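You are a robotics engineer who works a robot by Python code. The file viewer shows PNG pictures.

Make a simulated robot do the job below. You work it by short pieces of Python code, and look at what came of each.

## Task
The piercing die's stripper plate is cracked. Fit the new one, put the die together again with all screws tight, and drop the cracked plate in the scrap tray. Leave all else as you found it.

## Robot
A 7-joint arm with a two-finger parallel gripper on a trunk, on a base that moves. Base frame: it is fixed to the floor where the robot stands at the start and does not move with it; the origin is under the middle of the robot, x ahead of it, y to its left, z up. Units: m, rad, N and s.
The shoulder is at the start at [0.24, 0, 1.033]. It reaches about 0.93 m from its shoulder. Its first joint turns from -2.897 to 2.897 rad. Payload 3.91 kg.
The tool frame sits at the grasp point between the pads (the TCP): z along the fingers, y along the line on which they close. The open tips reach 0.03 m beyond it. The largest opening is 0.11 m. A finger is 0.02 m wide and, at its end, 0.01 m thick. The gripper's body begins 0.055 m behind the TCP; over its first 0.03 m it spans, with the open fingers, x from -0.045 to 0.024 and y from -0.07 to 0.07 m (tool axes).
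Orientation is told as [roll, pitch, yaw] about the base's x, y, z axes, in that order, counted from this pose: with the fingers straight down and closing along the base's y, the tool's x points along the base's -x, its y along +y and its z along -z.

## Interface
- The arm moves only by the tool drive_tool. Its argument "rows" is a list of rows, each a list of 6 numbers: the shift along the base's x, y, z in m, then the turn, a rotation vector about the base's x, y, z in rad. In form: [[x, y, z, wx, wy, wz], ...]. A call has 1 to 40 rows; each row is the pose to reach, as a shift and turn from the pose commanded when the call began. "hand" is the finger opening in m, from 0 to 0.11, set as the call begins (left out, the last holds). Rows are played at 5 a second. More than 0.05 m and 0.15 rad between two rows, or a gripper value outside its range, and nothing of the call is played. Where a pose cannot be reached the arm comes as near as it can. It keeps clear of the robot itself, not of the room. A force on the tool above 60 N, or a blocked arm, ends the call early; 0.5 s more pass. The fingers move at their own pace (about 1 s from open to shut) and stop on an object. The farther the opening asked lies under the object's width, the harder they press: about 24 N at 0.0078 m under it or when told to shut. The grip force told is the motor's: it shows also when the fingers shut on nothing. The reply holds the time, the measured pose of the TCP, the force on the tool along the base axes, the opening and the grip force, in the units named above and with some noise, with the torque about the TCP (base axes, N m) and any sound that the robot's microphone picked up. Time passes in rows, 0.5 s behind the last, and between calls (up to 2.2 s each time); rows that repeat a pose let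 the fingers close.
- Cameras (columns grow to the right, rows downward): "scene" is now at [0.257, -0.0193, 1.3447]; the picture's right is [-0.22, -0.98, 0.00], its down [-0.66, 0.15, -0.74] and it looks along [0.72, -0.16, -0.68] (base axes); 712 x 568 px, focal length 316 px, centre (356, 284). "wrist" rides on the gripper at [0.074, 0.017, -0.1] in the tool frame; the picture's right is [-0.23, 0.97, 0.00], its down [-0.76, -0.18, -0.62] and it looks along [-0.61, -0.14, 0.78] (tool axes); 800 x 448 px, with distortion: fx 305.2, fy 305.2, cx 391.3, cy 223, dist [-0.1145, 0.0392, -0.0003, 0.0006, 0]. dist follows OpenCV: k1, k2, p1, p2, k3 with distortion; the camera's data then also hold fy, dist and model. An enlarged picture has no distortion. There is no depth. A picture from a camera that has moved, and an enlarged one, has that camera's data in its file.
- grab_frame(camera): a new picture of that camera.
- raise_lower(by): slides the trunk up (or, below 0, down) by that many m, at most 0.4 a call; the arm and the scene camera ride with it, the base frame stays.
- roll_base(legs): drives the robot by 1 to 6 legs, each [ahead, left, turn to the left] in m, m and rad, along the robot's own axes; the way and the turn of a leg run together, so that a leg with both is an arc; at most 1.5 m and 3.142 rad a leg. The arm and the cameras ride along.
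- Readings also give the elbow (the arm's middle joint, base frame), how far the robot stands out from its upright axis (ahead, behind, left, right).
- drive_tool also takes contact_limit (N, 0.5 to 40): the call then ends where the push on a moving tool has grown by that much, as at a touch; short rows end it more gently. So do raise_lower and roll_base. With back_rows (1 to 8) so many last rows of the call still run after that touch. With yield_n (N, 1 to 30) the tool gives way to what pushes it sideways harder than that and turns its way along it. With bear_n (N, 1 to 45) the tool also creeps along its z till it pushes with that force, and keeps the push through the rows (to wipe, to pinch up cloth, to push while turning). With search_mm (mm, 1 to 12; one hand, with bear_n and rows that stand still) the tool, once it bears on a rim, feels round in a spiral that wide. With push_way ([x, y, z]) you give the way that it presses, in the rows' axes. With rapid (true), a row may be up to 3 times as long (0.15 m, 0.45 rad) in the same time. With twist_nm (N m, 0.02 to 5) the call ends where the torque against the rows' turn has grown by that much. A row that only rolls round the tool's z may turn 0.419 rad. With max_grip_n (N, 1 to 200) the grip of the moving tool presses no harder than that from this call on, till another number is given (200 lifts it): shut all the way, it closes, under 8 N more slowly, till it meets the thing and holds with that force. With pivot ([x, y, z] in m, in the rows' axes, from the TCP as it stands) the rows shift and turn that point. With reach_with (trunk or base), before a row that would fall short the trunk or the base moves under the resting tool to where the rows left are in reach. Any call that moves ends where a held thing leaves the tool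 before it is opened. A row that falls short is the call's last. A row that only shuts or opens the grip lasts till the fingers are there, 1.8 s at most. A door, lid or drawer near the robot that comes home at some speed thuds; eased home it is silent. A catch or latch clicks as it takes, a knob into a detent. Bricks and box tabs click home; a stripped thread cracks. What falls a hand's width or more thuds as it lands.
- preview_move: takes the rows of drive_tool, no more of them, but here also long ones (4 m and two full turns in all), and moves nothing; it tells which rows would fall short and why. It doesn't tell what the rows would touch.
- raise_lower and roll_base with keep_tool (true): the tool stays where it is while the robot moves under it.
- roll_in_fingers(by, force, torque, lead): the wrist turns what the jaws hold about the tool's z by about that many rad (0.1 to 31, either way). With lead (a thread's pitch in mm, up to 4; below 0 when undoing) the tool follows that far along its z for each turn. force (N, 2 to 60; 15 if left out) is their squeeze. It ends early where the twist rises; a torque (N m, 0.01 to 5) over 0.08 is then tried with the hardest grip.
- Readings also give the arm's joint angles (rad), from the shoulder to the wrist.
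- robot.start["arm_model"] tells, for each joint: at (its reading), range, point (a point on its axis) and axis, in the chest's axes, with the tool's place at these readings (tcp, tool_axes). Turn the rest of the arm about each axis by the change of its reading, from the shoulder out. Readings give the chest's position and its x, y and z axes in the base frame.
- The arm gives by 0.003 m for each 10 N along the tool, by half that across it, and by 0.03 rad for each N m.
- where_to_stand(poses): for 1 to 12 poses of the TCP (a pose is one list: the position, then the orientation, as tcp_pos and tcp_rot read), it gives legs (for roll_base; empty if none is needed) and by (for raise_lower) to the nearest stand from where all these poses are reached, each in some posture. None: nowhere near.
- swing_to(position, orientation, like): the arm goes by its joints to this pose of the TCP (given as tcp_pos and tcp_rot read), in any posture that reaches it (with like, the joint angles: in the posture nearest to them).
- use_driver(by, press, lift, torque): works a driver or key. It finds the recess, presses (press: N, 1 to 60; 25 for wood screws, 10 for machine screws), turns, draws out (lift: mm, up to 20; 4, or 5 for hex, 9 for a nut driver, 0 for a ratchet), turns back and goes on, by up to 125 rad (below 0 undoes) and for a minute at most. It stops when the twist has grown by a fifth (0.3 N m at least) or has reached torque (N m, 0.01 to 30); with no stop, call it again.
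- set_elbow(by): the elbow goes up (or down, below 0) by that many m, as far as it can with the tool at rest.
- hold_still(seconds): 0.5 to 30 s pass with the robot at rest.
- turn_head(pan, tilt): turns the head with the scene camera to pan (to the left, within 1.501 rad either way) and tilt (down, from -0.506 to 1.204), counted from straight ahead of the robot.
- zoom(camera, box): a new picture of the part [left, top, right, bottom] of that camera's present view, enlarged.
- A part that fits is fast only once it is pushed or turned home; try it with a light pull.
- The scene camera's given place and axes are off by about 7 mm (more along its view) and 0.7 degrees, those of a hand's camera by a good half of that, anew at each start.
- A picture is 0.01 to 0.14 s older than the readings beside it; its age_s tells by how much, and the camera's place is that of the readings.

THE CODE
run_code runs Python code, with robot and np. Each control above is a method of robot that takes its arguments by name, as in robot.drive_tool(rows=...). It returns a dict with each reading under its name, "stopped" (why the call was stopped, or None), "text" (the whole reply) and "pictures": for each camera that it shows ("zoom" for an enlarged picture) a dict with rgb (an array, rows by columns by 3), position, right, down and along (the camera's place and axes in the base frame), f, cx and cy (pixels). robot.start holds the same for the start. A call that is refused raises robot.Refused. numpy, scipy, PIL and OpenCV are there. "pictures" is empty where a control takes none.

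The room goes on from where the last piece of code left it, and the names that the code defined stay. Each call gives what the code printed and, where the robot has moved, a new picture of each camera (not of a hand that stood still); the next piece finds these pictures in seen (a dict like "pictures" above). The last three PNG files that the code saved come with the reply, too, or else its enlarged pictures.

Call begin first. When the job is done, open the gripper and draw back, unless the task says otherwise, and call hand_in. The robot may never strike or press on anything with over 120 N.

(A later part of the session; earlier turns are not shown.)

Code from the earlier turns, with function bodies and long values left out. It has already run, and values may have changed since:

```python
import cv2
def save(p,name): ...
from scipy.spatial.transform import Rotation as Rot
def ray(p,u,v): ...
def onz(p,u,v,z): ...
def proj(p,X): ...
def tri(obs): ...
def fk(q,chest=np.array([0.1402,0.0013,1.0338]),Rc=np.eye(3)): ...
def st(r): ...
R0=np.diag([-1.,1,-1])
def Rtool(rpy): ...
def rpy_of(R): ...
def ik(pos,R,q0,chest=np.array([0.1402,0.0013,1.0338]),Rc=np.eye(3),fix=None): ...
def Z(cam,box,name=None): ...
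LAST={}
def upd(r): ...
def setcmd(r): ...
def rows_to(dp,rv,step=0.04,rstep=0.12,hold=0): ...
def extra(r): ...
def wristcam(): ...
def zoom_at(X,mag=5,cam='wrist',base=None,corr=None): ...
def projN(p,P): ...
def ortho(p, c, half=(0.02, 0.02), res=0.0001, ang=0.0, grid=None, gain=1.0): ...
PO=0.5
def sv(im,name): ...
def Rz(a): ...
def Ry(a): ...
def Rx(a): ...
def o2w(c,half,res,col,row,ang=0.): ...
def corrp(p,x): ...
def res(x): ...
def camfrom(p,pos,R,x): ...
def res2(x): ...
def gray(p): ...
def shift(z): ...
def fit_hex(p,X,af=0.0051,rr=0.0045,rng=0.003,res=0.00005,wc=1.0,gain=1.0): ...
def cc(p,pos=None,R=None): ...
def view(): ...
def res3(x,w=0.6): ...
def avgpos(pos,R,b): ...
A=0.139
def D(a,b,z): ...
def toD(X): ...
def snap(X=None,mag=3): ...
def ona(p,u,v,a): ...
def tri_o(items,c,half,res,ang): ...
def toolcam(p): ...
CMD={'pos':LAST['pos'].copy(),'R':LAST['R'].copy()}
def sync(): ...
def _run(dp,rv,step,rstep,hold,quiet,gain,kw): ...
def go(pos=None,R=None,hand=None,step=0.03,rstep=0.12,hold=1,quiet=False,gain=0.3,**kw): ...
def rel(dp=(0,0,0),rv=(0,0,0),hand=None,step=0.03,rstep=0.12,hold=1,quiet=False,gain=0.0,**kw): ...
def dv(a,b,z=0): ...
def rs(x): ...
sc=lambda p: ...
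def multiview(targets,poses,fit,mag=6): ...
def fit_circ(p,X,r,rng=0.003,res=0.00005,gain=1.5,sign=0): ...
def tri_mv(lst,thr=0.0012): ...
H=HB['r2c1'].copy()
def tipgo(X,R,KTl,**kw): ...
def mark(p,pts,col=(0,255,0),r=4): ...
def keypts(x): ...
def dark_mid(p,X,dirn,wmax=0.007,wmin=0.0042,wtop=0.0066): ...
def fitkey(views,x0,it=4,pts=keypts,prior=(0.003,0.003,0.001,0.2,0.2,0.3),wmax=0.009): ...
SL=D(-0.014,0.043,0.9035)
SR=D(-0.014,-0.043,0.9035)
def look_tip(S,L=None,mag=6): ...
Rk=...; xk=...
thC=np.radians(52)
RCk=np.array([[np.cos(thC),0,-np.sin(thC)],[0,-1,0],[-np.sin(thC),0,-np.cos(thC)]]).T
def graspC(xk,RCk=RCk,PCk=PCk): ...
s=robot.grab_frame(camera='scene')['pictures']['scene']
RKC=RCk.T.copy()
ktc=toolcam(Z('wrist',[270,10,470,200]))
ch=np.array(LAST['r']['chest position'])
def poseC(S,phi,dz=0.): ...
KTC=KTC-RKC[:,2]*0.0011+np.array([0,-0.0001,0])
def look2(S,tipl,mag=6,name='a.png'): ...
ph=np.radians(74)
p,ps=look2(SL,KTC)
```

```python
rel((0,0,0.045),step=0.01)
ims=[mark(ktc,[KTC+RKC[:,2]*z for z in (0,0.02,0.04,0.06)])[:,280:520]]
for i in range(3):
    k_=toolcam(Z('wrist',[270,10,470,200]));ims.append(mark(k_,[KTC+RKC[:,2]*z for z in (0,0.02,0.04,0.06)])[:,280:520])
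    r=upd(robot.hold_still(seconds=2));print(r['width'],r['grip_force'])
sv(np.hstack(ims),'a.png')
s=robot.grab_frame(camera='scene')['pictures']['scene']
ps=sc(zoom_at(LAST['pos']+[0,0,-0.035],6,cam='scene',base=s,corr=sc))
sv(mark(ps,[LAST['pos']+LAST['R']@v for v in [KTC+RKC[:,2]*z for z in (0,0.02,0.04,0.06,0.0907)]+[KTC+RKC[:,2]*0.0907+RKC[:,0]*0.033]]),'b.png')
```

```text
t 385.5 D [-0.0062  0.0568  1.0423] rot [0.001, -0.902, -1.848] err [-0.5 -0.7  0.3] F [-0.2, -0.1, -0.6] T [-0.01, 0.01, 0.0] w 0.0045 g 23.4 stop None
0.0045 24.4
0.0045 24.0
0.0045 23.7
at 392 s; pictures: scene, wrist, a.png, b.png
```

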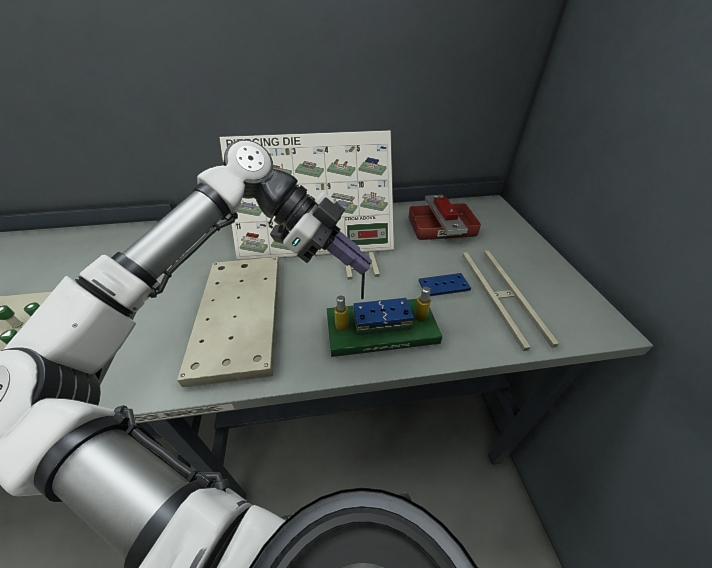

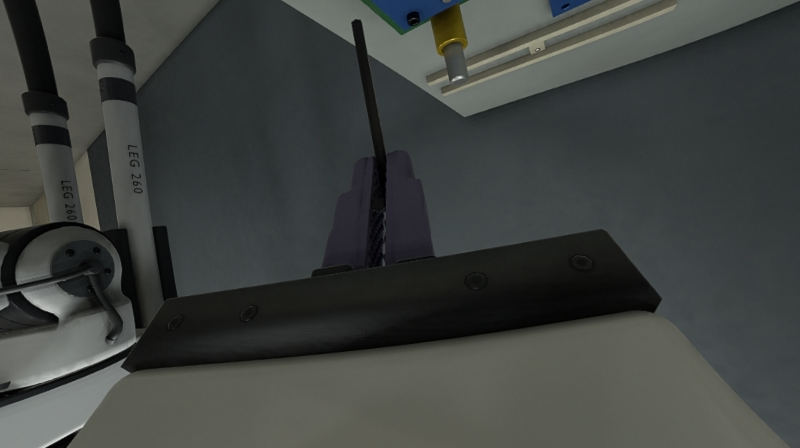

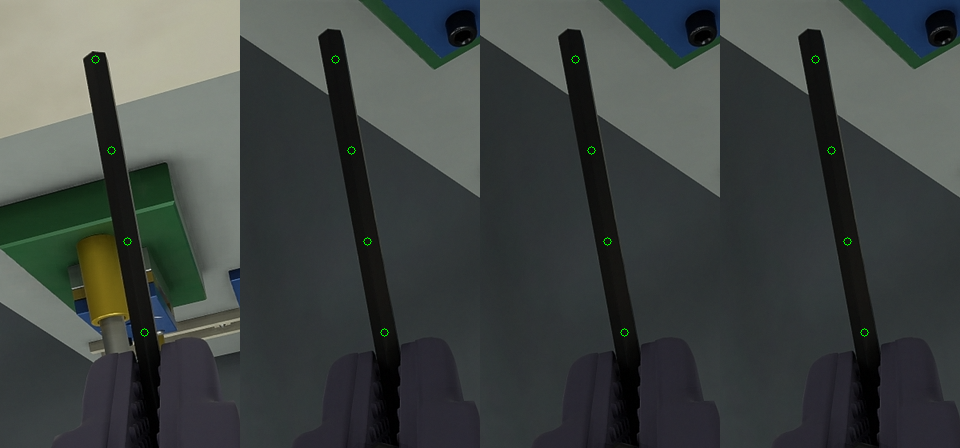

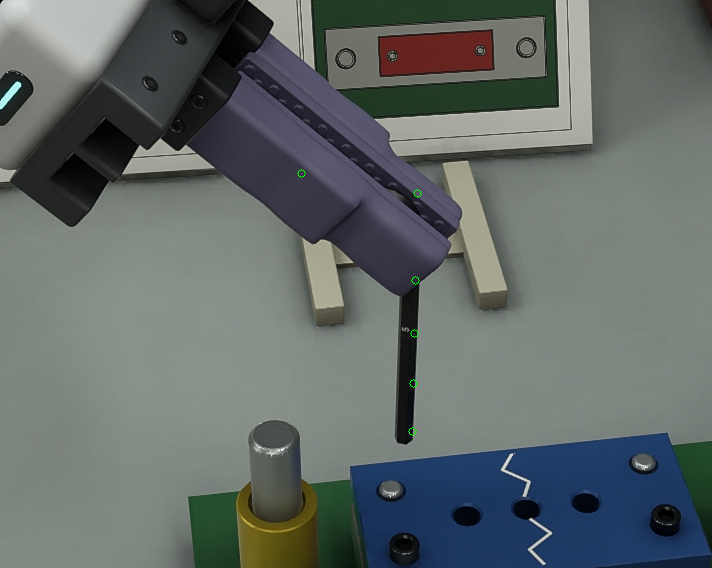

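```python
def to_tool(p,pos,R):
    q=dict(p);q['position']=R.T@(np.array(p['position'])-pos)
    for k in('right','down','along'): q[k]=R.T@np.array(p[k])
    q.pop('_g',None);return q
def tip_end(p,tip,ax,rad=0.0027):
    # silhouette end of a dark rod -> pixel of the tip's middle
    g=cv2.GaussianBlur(np.asarray(p['rgb']).astype(np.float32).max(2),(0,0),0.8)
    ss=np.arange(-0.012,0.012,0.00005);P=tip[None]+ss[:,None]*ax[None]
    u,v=projN(p,P);val=cv2.remap(g,(u-PO)[None].astype(np.float32),(v-PO)[None].astype(np.float32),cv2.INTER_LINEAR)[0]
    fg=np.median(val[-60:]);i=len(ss)-60
    while i>0 and val[i]<fg+22: i-=1
    d=tip-p['position'];d/=np.linalg.norm(d);c=abs(d@ax)
    return ss[i]+rad*c/np.sqrt(1-c*c)
def longpts(x):
    R=Rot.from_rotvec(x[3:6]).as_matrix()
    return [(x[:3]+R@np.array([0,0,z]),R[:,2]) for z in np.arange(0.008,0.05,0.003)]
def key_in_hand(poses,KT0,RK0,wbox=[270,10,470,200]):
    V=[]
    for pos,R in poses:
        go(pos,R,quiet=True);upd(robot.hold_still(seconds=0.5))
        s=robot.grab_frame(camera='scene')['pictures']['scene'];tw=LAST['pos']+LAST['R']@(KT0+RK0[:,2]*0.03)
        ps=sc(zoom_at(tw,7,cam='scene',base=s,corr=sc))
        V.append(to_tool(ps,avgpos(LAST['pos'],LAST['R'],wristcam()),LAST['R']))
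    w=toolcam(Z('wrist',wbox))
    x=fitkey(V+[w,w,w],np.r_[KT0,Rot.from_matrix(RK0).as_rotvec()],pts=longpts,prior=(0.004,0.001,0.004,0.05,0.05,0.05))
    R=Rot.from_rotvec(x[3:]).as_matrix()
    ds=[tip_end(p,x[:3],R[:,2]) for p in V+[w]];print('tip ends mm',np.round(np.array(ds)*1000,1))
    T=x[:3]+R[:,2]*ds[-1]
    # keep the short arm in the pads' plane
    z=R[:,2];y=RK0[:,1]-z*(RK0[:,1]@z);y/=np.linalg.norm(y);R=np.array([np.cross(y,z),y,z]).T
    sv(np.hstack([cv2.resize(mark(p,[T+z*h for h in(0,0.02,0.04)],r=3),(400,320)) for p in V[:3]+[w]]),'a.png')
    return T,R
P0=D(-0.03,0.14,0.9035)
KTn,RKn=key_in_hand([poseC(P0,np.radians(a),0.05) for a in (70,100,50,85)],KTC+RKC@np.array([0.002,0,-0.004]),RKC)
print(RKC.T@(KTn-KTC),RKC.T@RKn)
```

```text
n 74 rms mm 0.18064527179557643
tip ends mm [-0.5 -0.  -0.3 -0.4  0. ]
[ 0.0011 -0.0001 -0.004 ] [[ 0.9999  0.     -0.0143]
 [-0.      1.      0.0014]
 [ 0.0143 -0.0014  0.9999]]
at 400 s; pictures: scene, wrist, a.png
```

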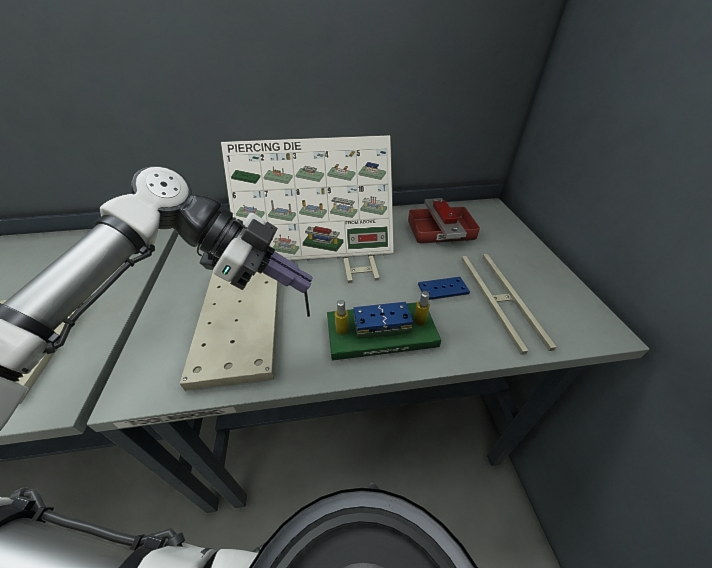

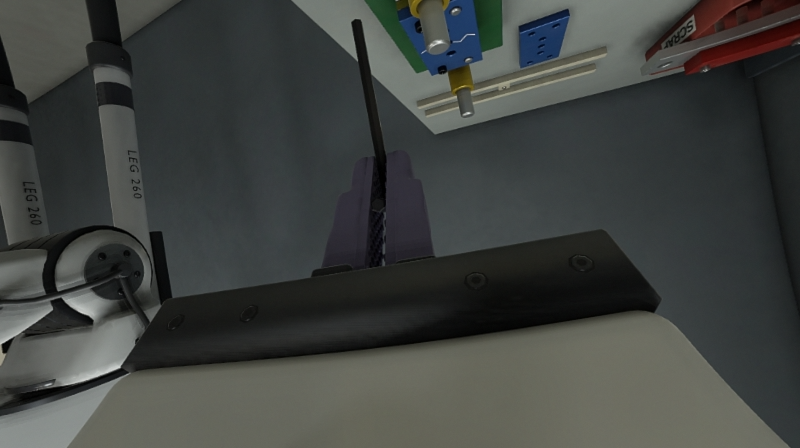

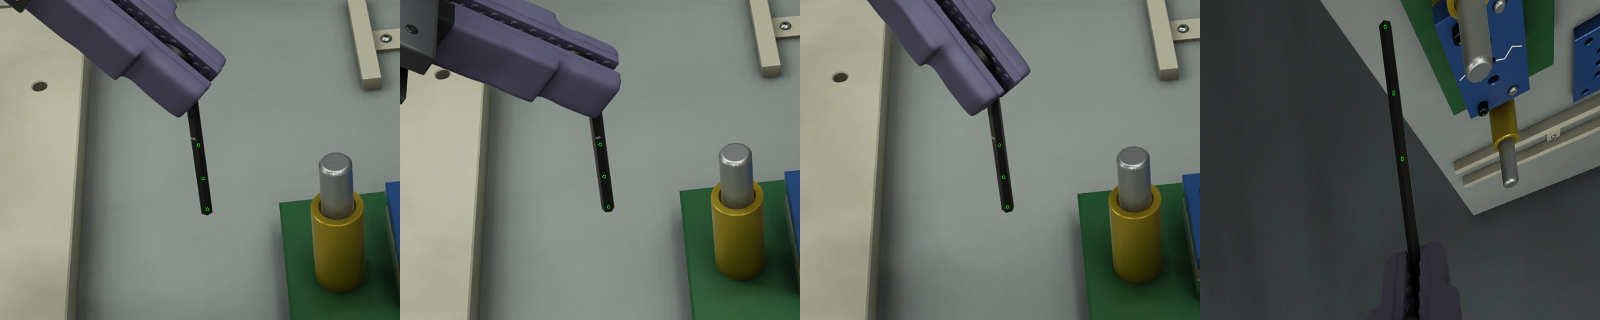

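```python
KTC,RKC=KTn,RKn
go(*poseC(P0,ph,0.07),quiet=True)
go(*poseC(SL,ph,0.07),quiet=True)
go(*poseC(SL,ph,0.02),step=0.01)
go(*poseC(SL,ph,0.0025),step=0.003,contact_limit=3)
p,ps=look2(SL,KTC)
```

```text
t 403.5 D [-0.0061  0.0596  1.0179] rot [0.003, -0.925, -1.852] err [0.6 0.5 1.3] F [-0.4, 0.2, 0.1] T [-0.02, 0.03, 0.0] w 0.0045 g 24.4 stop None
t 405.2 D [-0.0079  0.0585  0.9988] rot [0.001, -0.925, -1.85] err [-1.1 -0.8 -0.3] F [0.8, -0.3, -0.3] T [-0.02, -0.02, -0.02] w 0.0045 g 24.1 stop None
tip-S [-0.7785  0.026   1.6072]
at 405 s; pictures: scene, wrist, a.png
```

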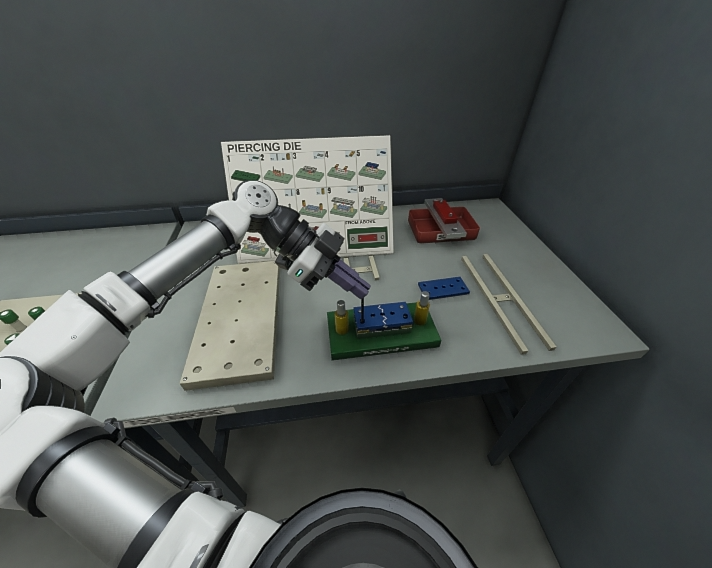

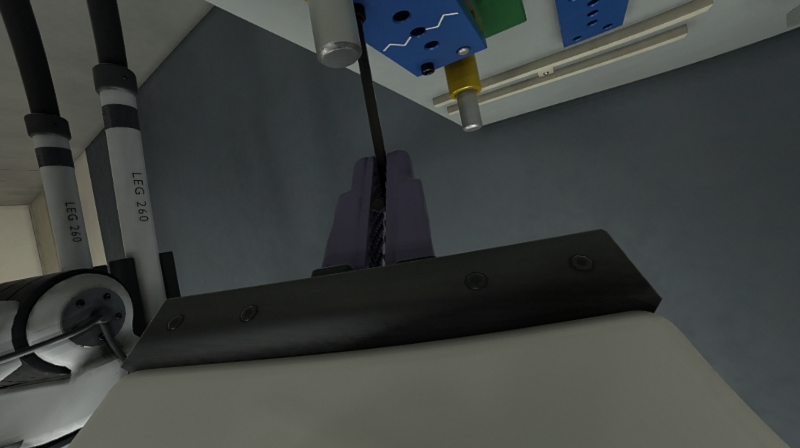

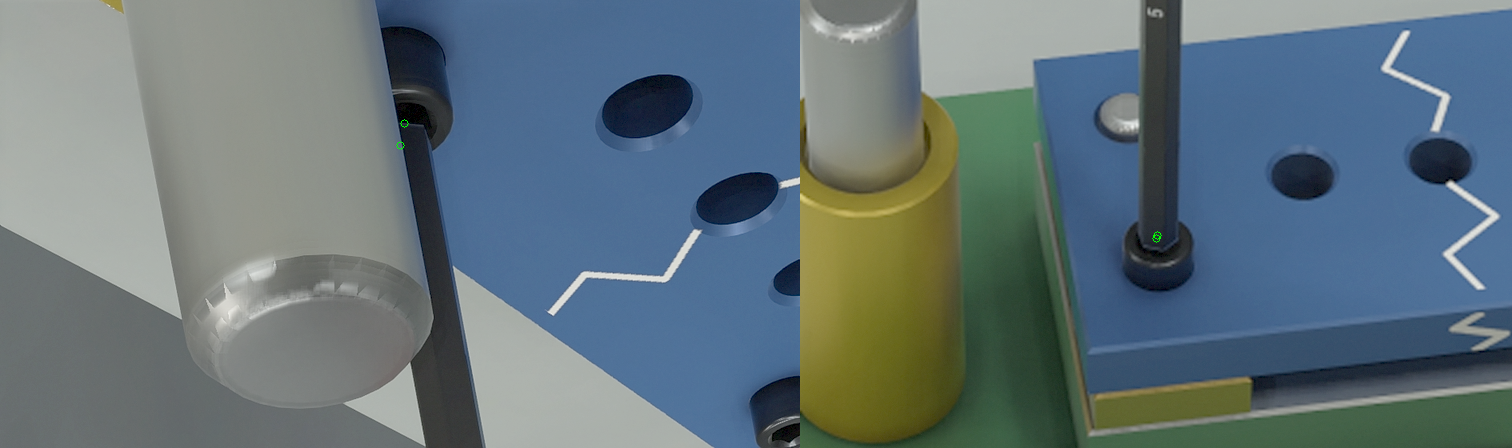

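```python
rel(dv(0.0006,0,0),hold=2)
r=rel((0,0,-0.008),step=0.0007,contact_limit=4)
p,ps=look2(SL,KTC)
```

```text
t 405.9 D [-0.0081  0.0588  0.9991] rot [0.001, -0.925, -1.85] err [-1.6 -0.3  0.1] F [-0.7, 0.1, -0.5] T [-0.02, 0.02, -0.02] w 0.0045 g 24.0 stop None
   ! mean force: [-0.54, 0.22, -0.21]
t 408.8 D [-0.0078  0.0594  0.994 ] rot [0.003, -0.922, -1.849] err [-1.4  0.3  3. ] F [0.0, 0.3, 0.7] T [0.01, 0.03, -0.01] w 0.0045 g 24.1 stop stopped in row 12: the force on the tool changed by as much as was asked; the commanded pose now lies on the row's line, as far along as the tool got
   ! stopped in row 12: the force on the tool changed by as much as was asked; the commanded pose now lies on the row's line, as far along as the tool got
tip-S [-0.7873 -0.0751 -3.738 ]
at 409 s; pictures: scene, wrist, a.png
```

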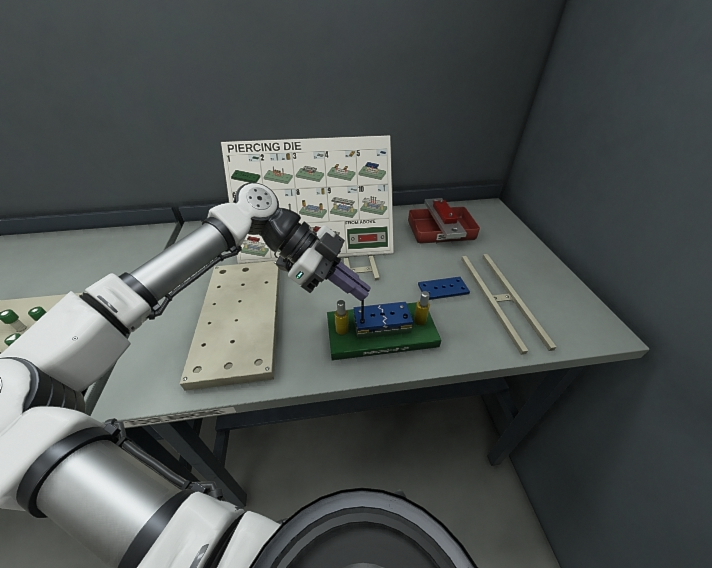

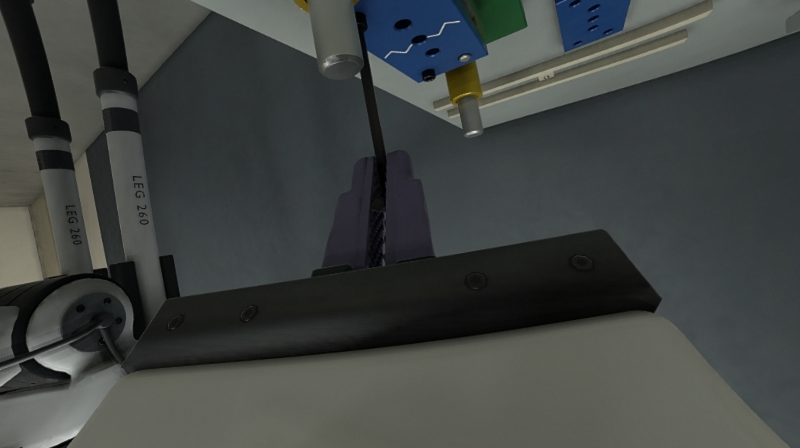

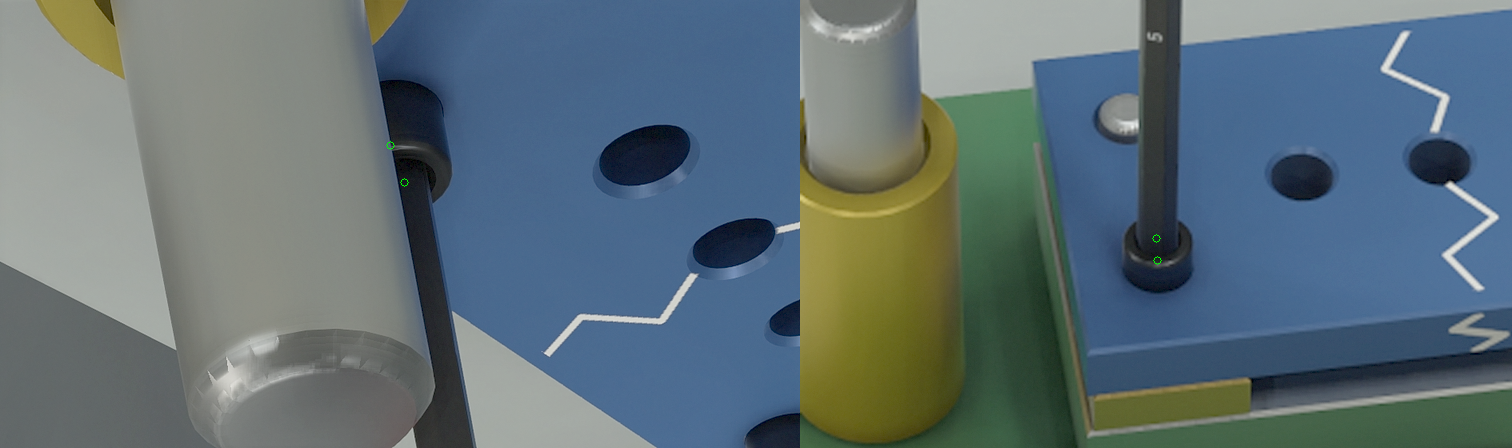

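```python
def tq(r,S):
    F=np.array(r['contact_force']);T=np.array(r['torque']);return (T+np.cross(LAST['pos']-S,F))[2]
def swing(S,d,hold=2,dz=0.,n=1,**kw):
    arm=CMD['R']@KTC   # TCP -> tip
    rows=[np.r_[arm-Rz(d*i/n)@arm+[0,0,dz*i/n],0,0,d*i/n].tolist() for i in range(1,n+1)]
    r=upd(robot.drive_tool(rows=rows+[rows[-1]]*hold,**kw))
    if r['stopped']: sync()
    else:
        CMD['pos']=CMD['pos']+np.array(rows[-1][:3]);CMD['R']=Rz(d)@CMD['R']
    return r
def phi_now(): 
    x=LAST['R']@RKC[:,0]; return np.degrees(np.arctan2(x[1],x[0]))
def rep(r,S): print('phi %.1f'%phi_now(),'Tz %.2f'%tq(r,S),'F',r['contact_force'],'T',r['torque'],'w',r['width'],'tip',((toD(LAST['pos']+LAST['R']@KTC)-toD(S))*1000).round(1),r['stopped'] or '')
r=rel((0,0,-0.001),hold=2,quiet=True);rep(r,SL)
for i in range(18):
    r=swing(SL,0.04);rep(r,SL)
    if r['width']>0.0075 or r['stopped'] or abs(tq(r,SL))>1.3 or np.hypot(*r['contact_force'][:2])>10: break
p,ps=look2(SL,KTC)
```

```text
phi 74.1 Tz -0.02 F [0.3, -1.2, 3.5] T [-0.17, 0.0, -0.01] w 0.0045 tip [-0.7  0.2 -2.6] 
phi 76.2 Tz -0.01 F [1.2, -1.5, 2.2] T [-0.16, -0.09, 0.01] w 0.0045 tip [-1.8 -0.8 -3.5] 
phi 78.6 Tz 0.00 F [0.7, -1.2, 2.1] T [-0.13, -0.1, 0.02] w 0.0045 tip [-0.3  0.6 -3.7] 
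phi 80.6 Tz -0.04 F [0.7, -0.2, 4.1] T [-0.07, -0.05, -0.03] w 0.0045 tip [-0.2  0.1 -3.6] 
phi 82.6 Tz -0.34 F [1.7, 0.1, 3.3] T [-0.01, 0.03, -0.31] w 0.0045 tip [-1.2 -0.3 -3. ] 
phi 84.2 Tz -0.76 F [3.2, -0.5, 4.1] T [0.09, 0.05, -0.7] w 0.0051 tip [-1.4 -0.3 -3. ] 
phi 86.5 Tz -0.85 F [5.8, -0.8, 3.9] T [0.0, 0.08, -0.75] w 0.0061 tip [ 0.5 -0.8 -2.8] 
phi 88.6 Tz -0.88 F [5.8, -0.7, 4.1] T [0.01, 0.07, -0.78] w 0.0072 tip [ 0.8 -0.8 -2.9] 
phi 91.1 Tz -0.88 F [7.2, -1.6, 3.6] T [0.0, 0.07, -0.76] w 0.0077 tip [ 0.  -1.6 -2. ] 
tip-S [ 0.684  -0.6025 -2.4201]
at 415 s; pictures: scene, wrist, a.png
```

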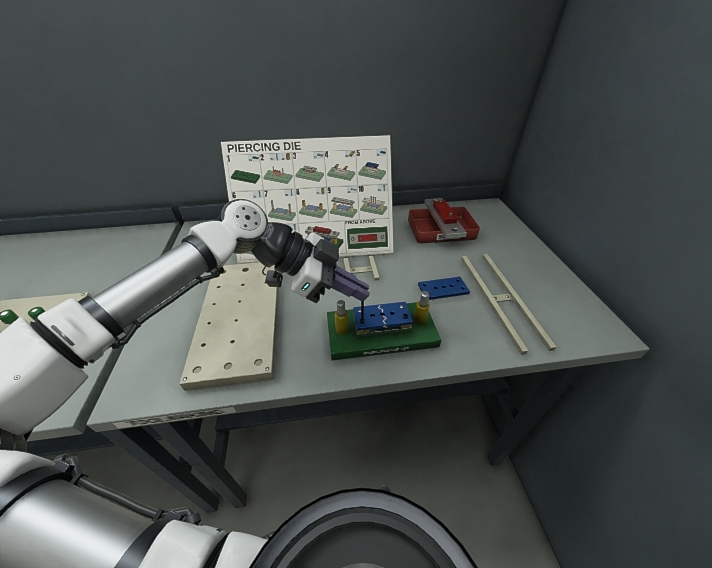

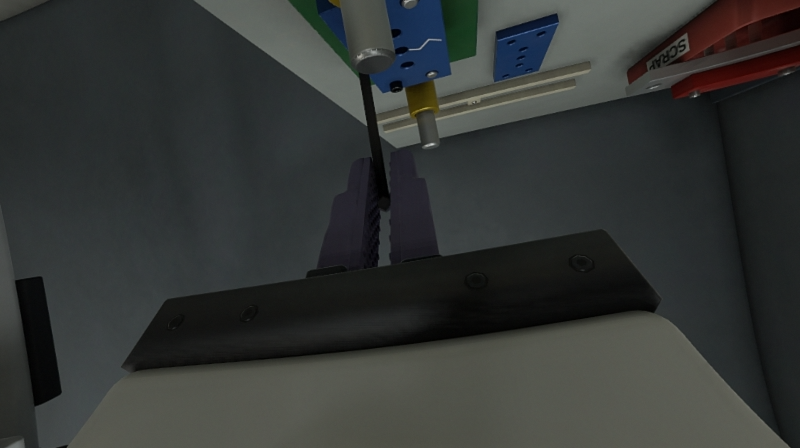

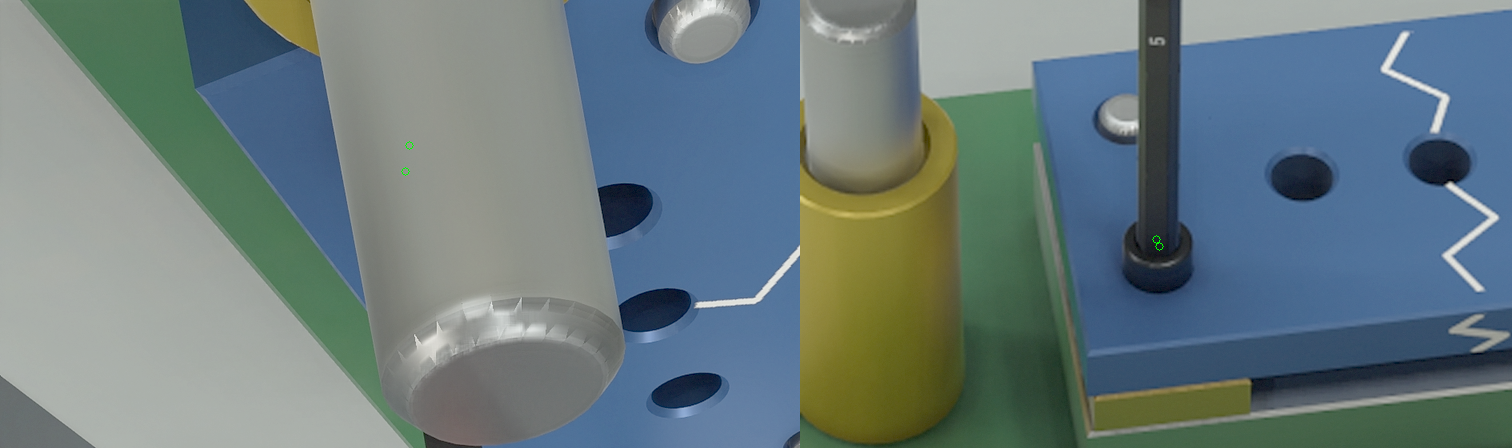

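```python
for i in range(4):
    r=upd(robot.hold_still(seconds=2));rep(r,SL)
```

```text
phi 91.2 Tz -0.79 F [5.7, -1.8, 3.5] T [-0.06, 0.1, -0.7] w 0.0076 tip [ 0.7 -2.3 -2. ] 
phi 91.2 Tz -0.77 F [4.2, -0.9, 4.3] T [-0.02, 0.08, -0.7] w 0.0065 tip [-0.7 -0.5 -2.1] 
phi 90.9 Tz -0.71 F [2.8, -2.1, 3.9] T [0.01, 0.03, -0.66] w 0.0055 tip [-1.1  0.  -2.2] 
phi 91.6 Tz -0.37 F [1.9, -1.8, 2.5] T [-0.04, -0.12, -0.34] w 0.0048 tip [-1.1 -1.5 -3. ]
at 423 s; pictures: scene, wrist
```

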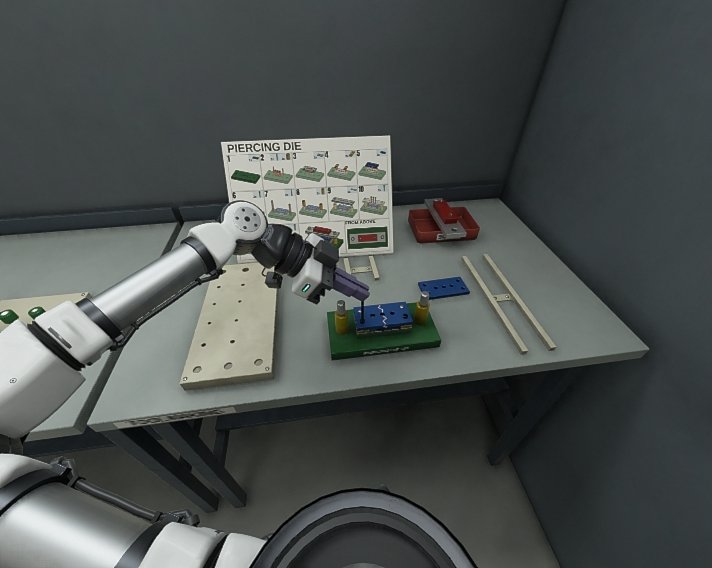

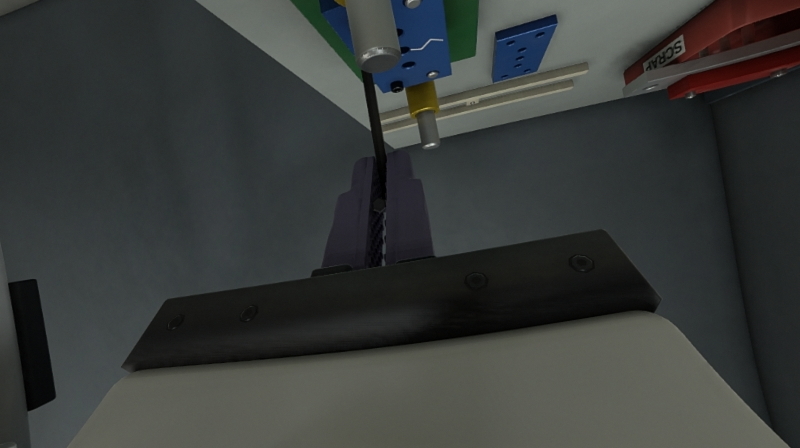

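```python
for i in range(12):
    r=swing(SL,0.04,hold=4);rep(r,SL)
    n=0
    while r['width']>0.0056 and n<4:
        r=upd(robot.hold_still(seconds=1.5));rep(r,SL);n+=1
    if r['width']>0.0075 or r['stopped'] or abs(tq(r,SL))>1.3 or np.hypot(*r['contact_force'][:2])>10: break
print(LAST['q'],LAST['r']['time_s'])
p,ps=look2(SL,KTC)
```

```text
phi 93.6 Tz -0.59 F [2.9, -0.6, 1.1] T [-0.01, -0.01, -0.54] w 0.005 tip [-1.  -1.5 -2.9] 
phi 95.7 Tz -0.70 F [2.3, 0.3, 0.2] T [-0.02, 0.07, -0.66] w 0.0051 tip [-1.3 -1.6 -2.7] 
phi 98.0 Tz -0.68 F [1.9, 1.0, 1.3] T [0.02, 0.06, -0.64] w 0.0055 tip [-1.2  0.2 -3.1] 
phi 100.4 Tz -0.74 F [2.4, 1.1, -0.4] T [-0.01, 0.09, -0.69] w 0.0061 tip [-1.7  0.5 -3.6] 
phi 100.4 Tz -0.73 F [2.6, 0.4, 0.4] T [-0.02, 0.02, -0.68] w 0.0052 tip [-2.   0.2 -3.5] 
phi 102.7 Tz -0.71 F [2.1, 1.3, 0.9] T [0.01, 0.07, -0.67] w 0.0056 tip [-1.5 -0.6 -2.4] 
phi 105.0 Tz -0.77 F [3.1, 1.2, 3.9] T [-0.06, 0.07, -0.71] w 0.0063 tip [-0.8 -0.8 -1.6] 
phi 105.0 Tz -0.68 F [2.1, 0.4, 3.3] T [0.03, 0.05, -0.64] w 0.0051 tip [-1.1 -0.7 -1.6] 
phi 107.1 Tz -0.74 F [3.6, 0.4, 2.4] T [0.03, 0.07, -0.68] w 0.0052 tip [-0.8 -0.7 -2.5] 
phi 109.1 Tz -0.76 F [3.1, 0.0, 2.4] T [0.01, 0.07, -0.71] w 0.0056 tip [-0.8 -0.9 -2.4] 
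phi 111.9 Tz -0.76 F [2.9, 1.1, 2.6] T [-0.01, 0.06, -0.71] w 0.0063 tip [-0.2 -0.5 -3.3] 
phi 111.8 Tz -0.66 F [2.5, -0.1, 2.9] T [-0.03, 0.01, -0.62] w 0.0051 tip [-0.4 -0.9 -3.3] 
phi 113.8 Tz -0.57 F [2.2, -1.2, 3.5] T [0.07, 0.03, -0.54] w 0.0051 tip [-1.   0.1 -3.2] 
phi 116.9 Tz -0.48 F [2.1, 1.9, 3.4] T [0.03, -0.06, -0.43] w 0.0049 tip [-1.6 -1.5 -2.8] 
phi 119.0 Tz -0.37 F [1.7, 0.1, 3.2] T [0.07, -0.08, -0.34] w 0.0048 tip [-0.5 -0.1 -2.8] 
[-1.606  1.873  1.499  2.283  0.738  0.616 -2.428] 440.7
tip-S [-0.9902 -0.3297 -2.8528]
at 441 s; pictures: scene, wrist, a.png
```

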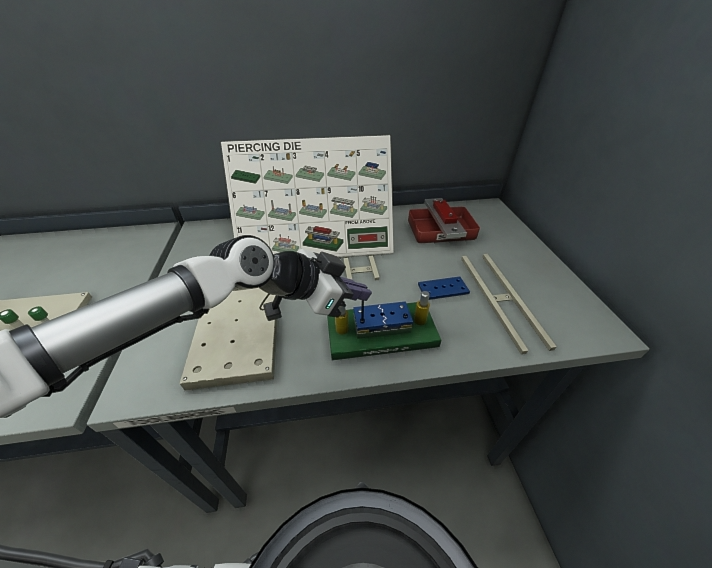

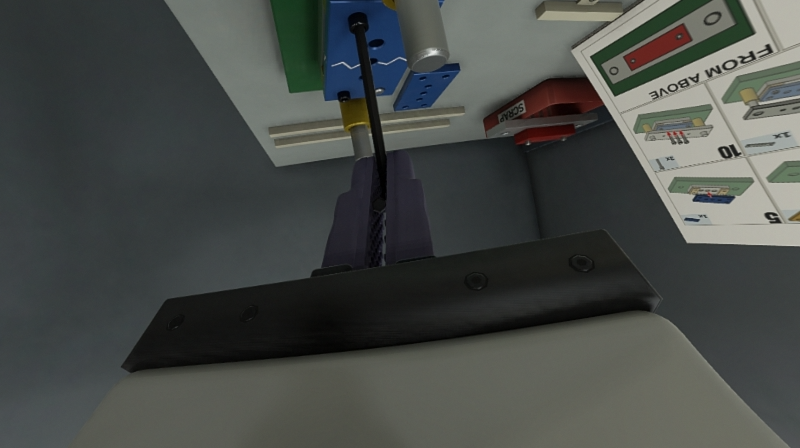

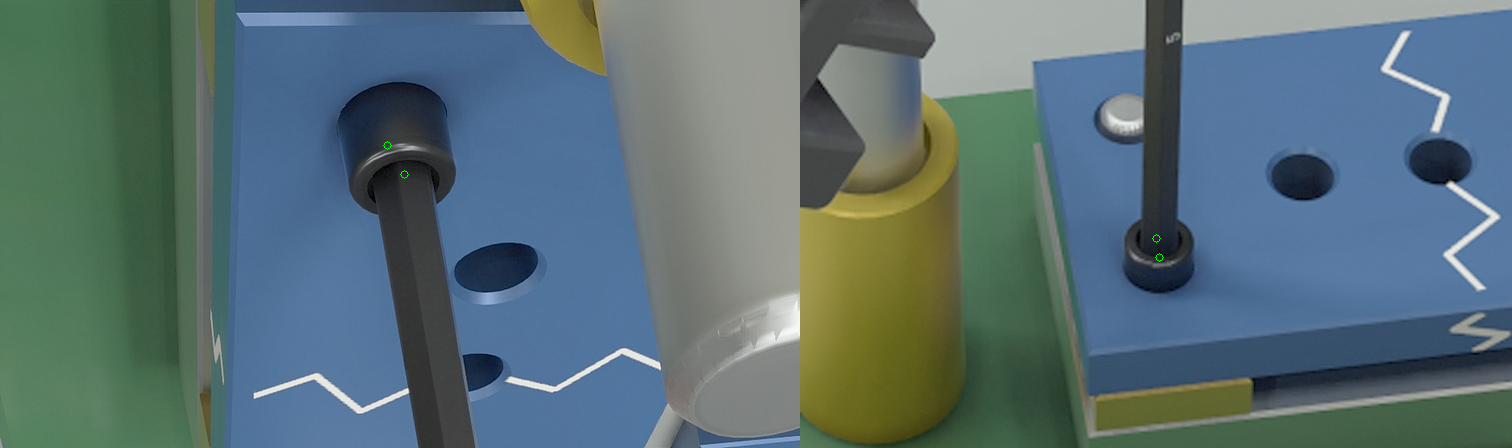

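```python
for i in range(7):
    r=swing(SL,0.04,hold=3);rep(r,SL)
    if r['stopped'] or np.hypot(*r['contact_force'][:2])>8 or abs(LAST['q'][6])>2.85: break
print(LAST['q']);extra(r)
r=swing(SL,-0.1,n=2);rep(r,SL)
r=rel((0,0,0.012),step=0.002,contact_limit=12)
rel((0,0,0.05),step=0.01)
```

```text
phi 121.2 Tz -0.53 F [2.5, -0.4, 3.2] T [0.05, 0.0, -0.5] w 0.0049 tip [-0.5 -0.3 -2.7] 
phi 123.1 Tz -0.71 F [1.6, 2.1, 3.2] T [-0.02, 0.04, -0.66] w 0.0054 tip [-1.1 -0.6 -3.6] 
phi 125.6 Tz -0.74 F [1.5, 1.7, 3.1] T [-0.05, 0.04, -0.7] w 0.0057 tip [-0.6 -1.3 -2.8] 
phi 127.6 Tz -0.67 F [0.6, 1.9, 2.0] T [-0.04, 0.06, -0.64] w 0.005 tip [-0.7 -1.5 -2.8] 
phi 130.1 Tz -0.74 F [1.6, 0.9, 3.2] T [-0.03, 0.04, -0.71] w 0.0055 tip [-2.3 -0.7 -2.7] 
phi 132.1 Tz -0.80 F [3.5, 3.4, 1.6] T [-0.04, 0.03, -0.72] w 0.0056 tip [-1.8 -1.8 -4.3] 
[-1.656  1.922  1.475  2.403  1.073  0.461 -2.918]
   ! mean force: [2.96, 2.65, 1.16]
phi 127.9 Tz -0.01 F [-0.5, -0.3, -0.5] T [-0.07, 0.01, -0.02] w 0.0047 tip [-0.8 -0.5 -2.8] 
t 449.5 D [-0.0245  0.0579  1.0047] rot [-0.002, -0.919, -0.91] err [-0.6 -0.5 -0.3] F [-0.3, -0.4, -0.9] T [0.0, 0.02, 0.01] w 0.0047 g 24.2 stop None
t 450.9 D [-0.025   0.0575  1.0544] rot [-0.002, -0.92, -0.907] err [-1.1 -1.  -0.6] F [-0.5, 0.7, -1.3] T [0.02, 0.03, 0.02] w 0.0047 g 24.0 stop None
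at 451 s; pictures: scene, wrist
```

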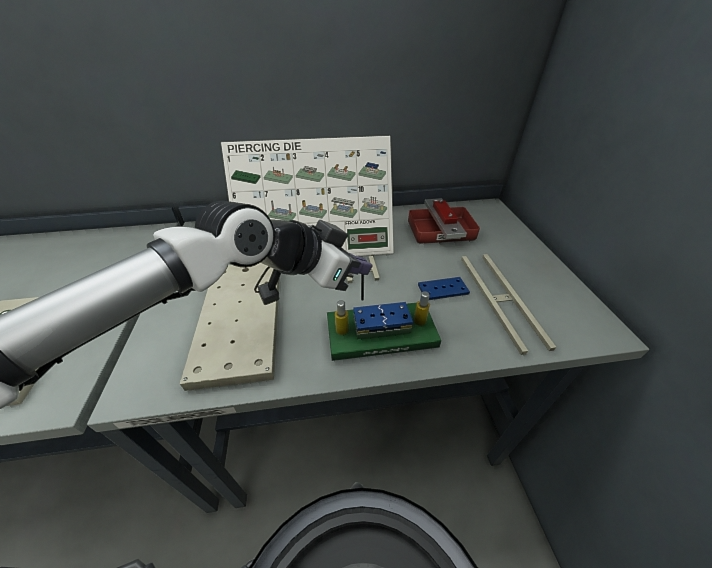

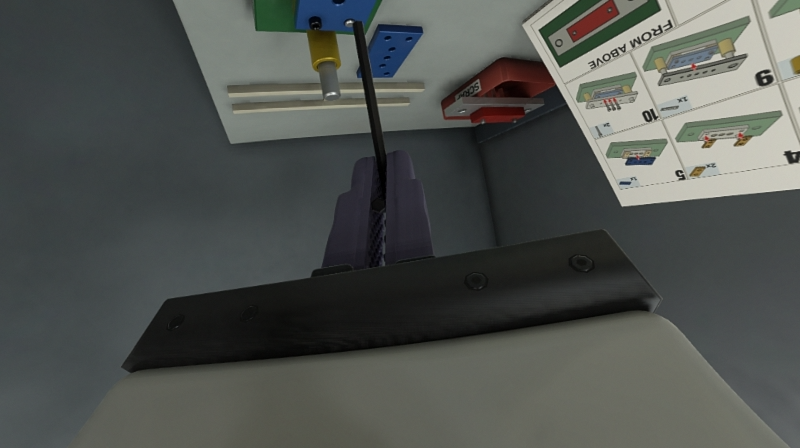

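```python
go(*poseC(D(-0.03,0.0,0.9035),np.radians(100),0.07),quiet=True)
def hexlook(S_list=(SL,SR),name='a.png'):
    vs=[];out=[]
    for S in S_list:
        s=robot.grab_frame(camera='scene')['pictures']['scene']
        ps=sc(zoom_at(S,6,cam='scene',base=s,corr=sc))
        Xw,yaw,s_,vis=fit_hex(ps,S,gain=2.2);vs.append(vis);out.append(np.degrees(yaw));print('scene',toD(Xw),np.degrees(yaw))
    return vs
# look with the wrist camera, hand more upright (the key then points away from the die)
go(D(-0.03,0.0,1.06),Rz(A+1.5*np.pi)@R0)
go(D(-0.03,0.0,1.035),Rz(A+1.5*np.pi)@R0)
vs=hexlook()
for S in (SL,SR):
    p=snap(S,6);Xw,yaw,s_,vis=fit_hex(p,S,gain=2.0);print(toD(Xw),np.degrees(yaw));vs.append(vis)
sv(np.hstack(vs),'a.png')
```

```text
t 454.5 D [-0.0298  0.0004  1.0591] rot [-0.005, 0.003, -1.434] err [ 0.2  0.4 -0.9] F [0.2, 0.4, -0.5] T [0.01, -0.01, 0.01] w 0.0047 g 23.9 stop None
t 455.4 D [-0.0295  0.0014  1.0347] rot [-0.005, 0.003, -1.434] err [ 0.3  1.4 -0.3] F [0.1, 0.2, 0.5] T [-0.01, 0.01, 0.01] w 0.0047 g 23.8 stop None
scene [-0.0151  0.043   0.9035] 29.999999999999993
scene [-0.015  -0.043   0.9035] 37.999999999999964
[-0.0154  0.0436  0.9035] 31.999999999999993
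[-0.0153 -0.0422  0.9035] 38.99999999999998
at 455 s; pictures: scene, wrist, a.png
```

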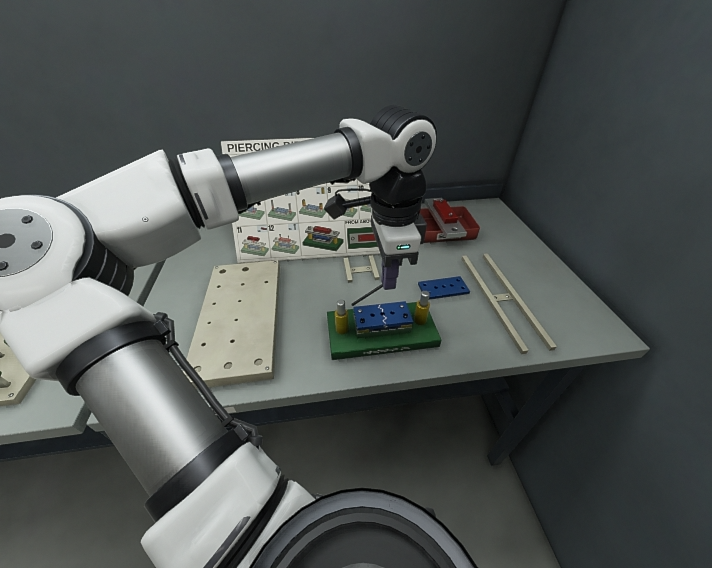

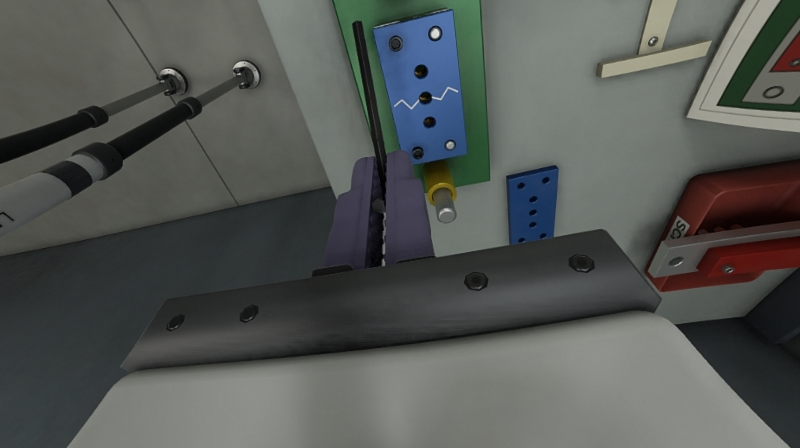

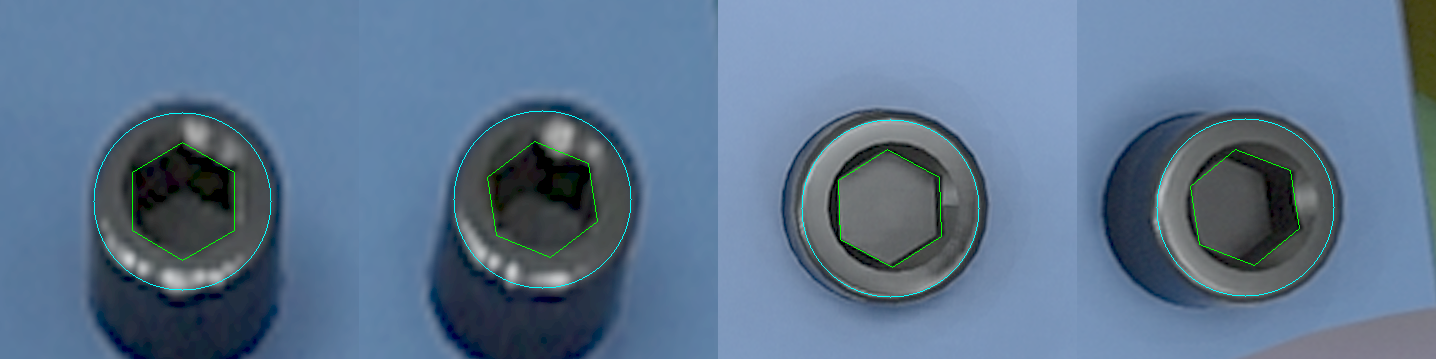

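```python
go(*poseC(D(-0.03,0.0,0.9035),np.radians(90),0.08),quiet=True)
go(*poseC(P0,np.radians(80),0.08),quiet=True)
KTn,RKn=key_in_hand([poseC(P0,np.radians(a),0.05) for a in (70,100,50)],KTC,RKC)
print(RKC.T@(KTn-KTC),RKC.T@RKn); KTC,RKC=KTn,RKn
def seat(S,phi_deg,depth=0.0026,high=True):
    ph=np.radians(phi_deg)
    if high:
        tip=CMD['pos']+CMD['R']@KTC
        if tip[2]<0.97: rel((0,0,0.972-tip[2]),quiet=True,step=0.01)
        go(*poseC(S,ph,0.07),quiet=True)
        go(*poseC(S,ph,0.02),step=0.01,quiet=True)
    else:
        go(*poseC(S,ph,0.012),step=0.01,rstep=0.1,quiet=True)
    go(*poseC(S,ph,0.003),step=0.003,contact_limit=3,quiet=True)
    tw=avgpos(LAST['pos'],LAST['R'],wristcam())+LAST['R']@KTC; e=S-tw
    print('over screw, err mm',(e*1000).round(1))
    rel((e[0]*0.6,e[1]*0.6,0),hold=2,quiet=True)
    r=rel((0,0,-0.009),step=0.0007,contact_limit=4,quiet=True)
    dz=(avgpos(LAST['pos'],LAST['R'],wristcam())+LAST['R']@KTC)[2]-S[2]
    print('tip depth mm',round(dz*1000,1))
    return dz<-0.002
ok=seat(SL,61)
p,ps=look2(SL,KTC)
```

```text
n 42 rms mm 0.705444560909771
tip ends mm [-0.2 -1.1 -1.2  1.5]
[ 0.0003 -0.0012  0.0014] [[ 1.      0.0001  0.0069]
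 [ 0.      1.     -0.0082]
 [-0.0069  0.0082  0.9999]]
over screw, err mm [-0.  -0.3 -3.4]
t 473.4 D [-0.0048  0.0571  0.9956] rot [0.015, -0.912, -2.093] err [ 0.7 -0.   6.1] F [0.3, 0.0, 0.5] T [-0.01, -0.03, -0.01] w 0.0047 g 24.3 stop stopped in row 6: the force on the tool changed by as much as was asked; the commanded pose now lies on the row's line, as far along as the tool got
   ! stopped in row 6: the force on the tool changed by as much as was asked; the commanded pose now lies on the row's line, as far along as the tool got
tip depth mm 0.5
tip-S [ 0.5938 -0.0437  0.49  ]
at 473 s; pictures: scene, wrist, a.png
```

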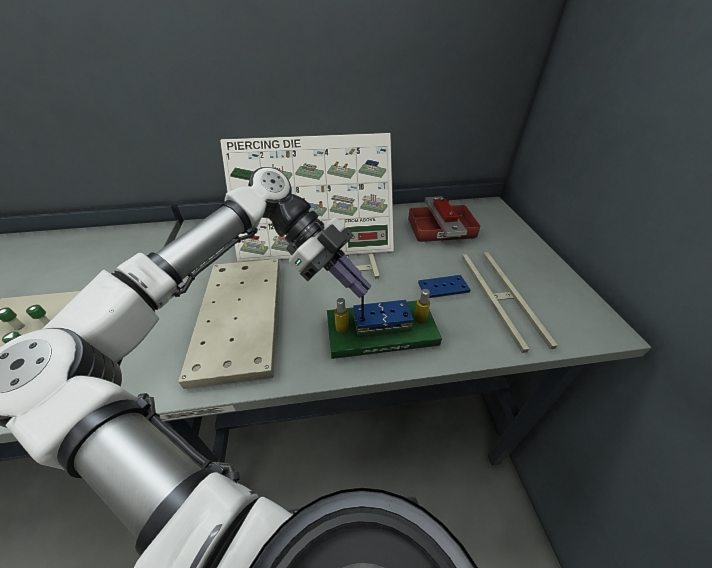

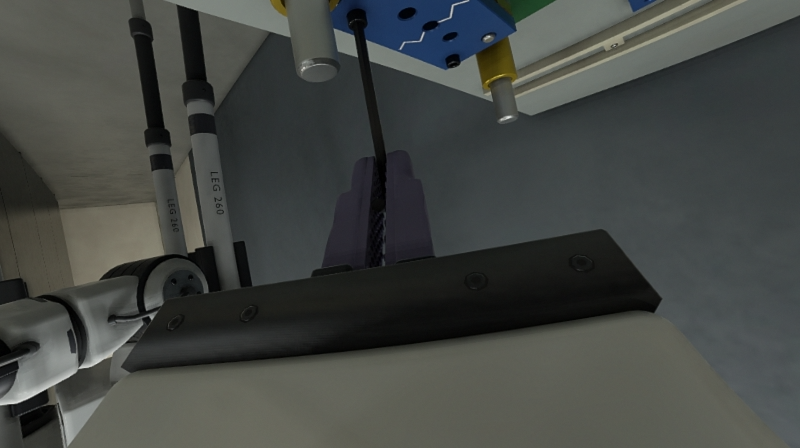

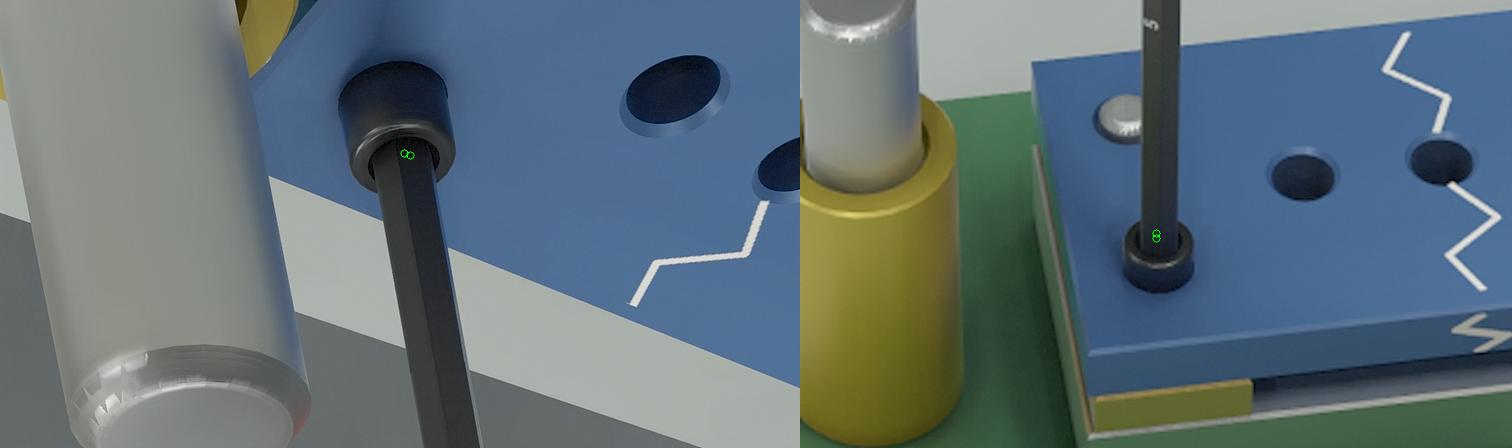

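```python
r=rel((0,0,-0.0015),hold=2,quiet=True);rep(r,SL);print(LAST['pos'])
for d in (0.05,-0.1,0.05):
    r=swing(SL,d,n=2);rep(r,SL);print(LAST['pos'])
p,ps=look2(SL,KTC)
k_=toolcam(Z('wrist',[270,10,470,200]));sv(np.hstack([(255*(np.asarray(x['rgb'])/255.)**(1/2.2)).astype(np.uint8)[:,280:520] for x in (ktc,k_)]),'b.png')
```

```text
phi 60.9 Tz 0.01 F [1.4, 1.1, 0.7] T [0.09, -0.16, 0.02] w 0.0047 tip [ 0.4 -0.1 -0.6] 
[0.6752 0.0066 0.9948]
phi 63.7 Tz 0.01 F [2.1, -0.3, -0.1] T [0.03, -0.18, 0.04] w 0.0047 tip [-0.3  0.3 -0.7] 
[0.6743 0.0074 0.9947]
phi 58.2 Tz 0.01 F [0.1, 1.6, 0.0] T [0.13, -0.06, 0.0] w 0.0047 tip [ 0.6  0.4 -2.1] 
[0.6766 0.0068 0.9933]
phi 61.0 Tz 0.01 F [1.7, 1.1, 0.1] T [0.09, -0.15, 0.03] w 0.0047 tip [ 0.3 -1.1 -0.2] 
[0.6759 0.0061 0.9951]
tip-S [ 0.4238 -0.146  -0.6352]
at 477 s; pictures: scene, wrist, a.png, b.png
```

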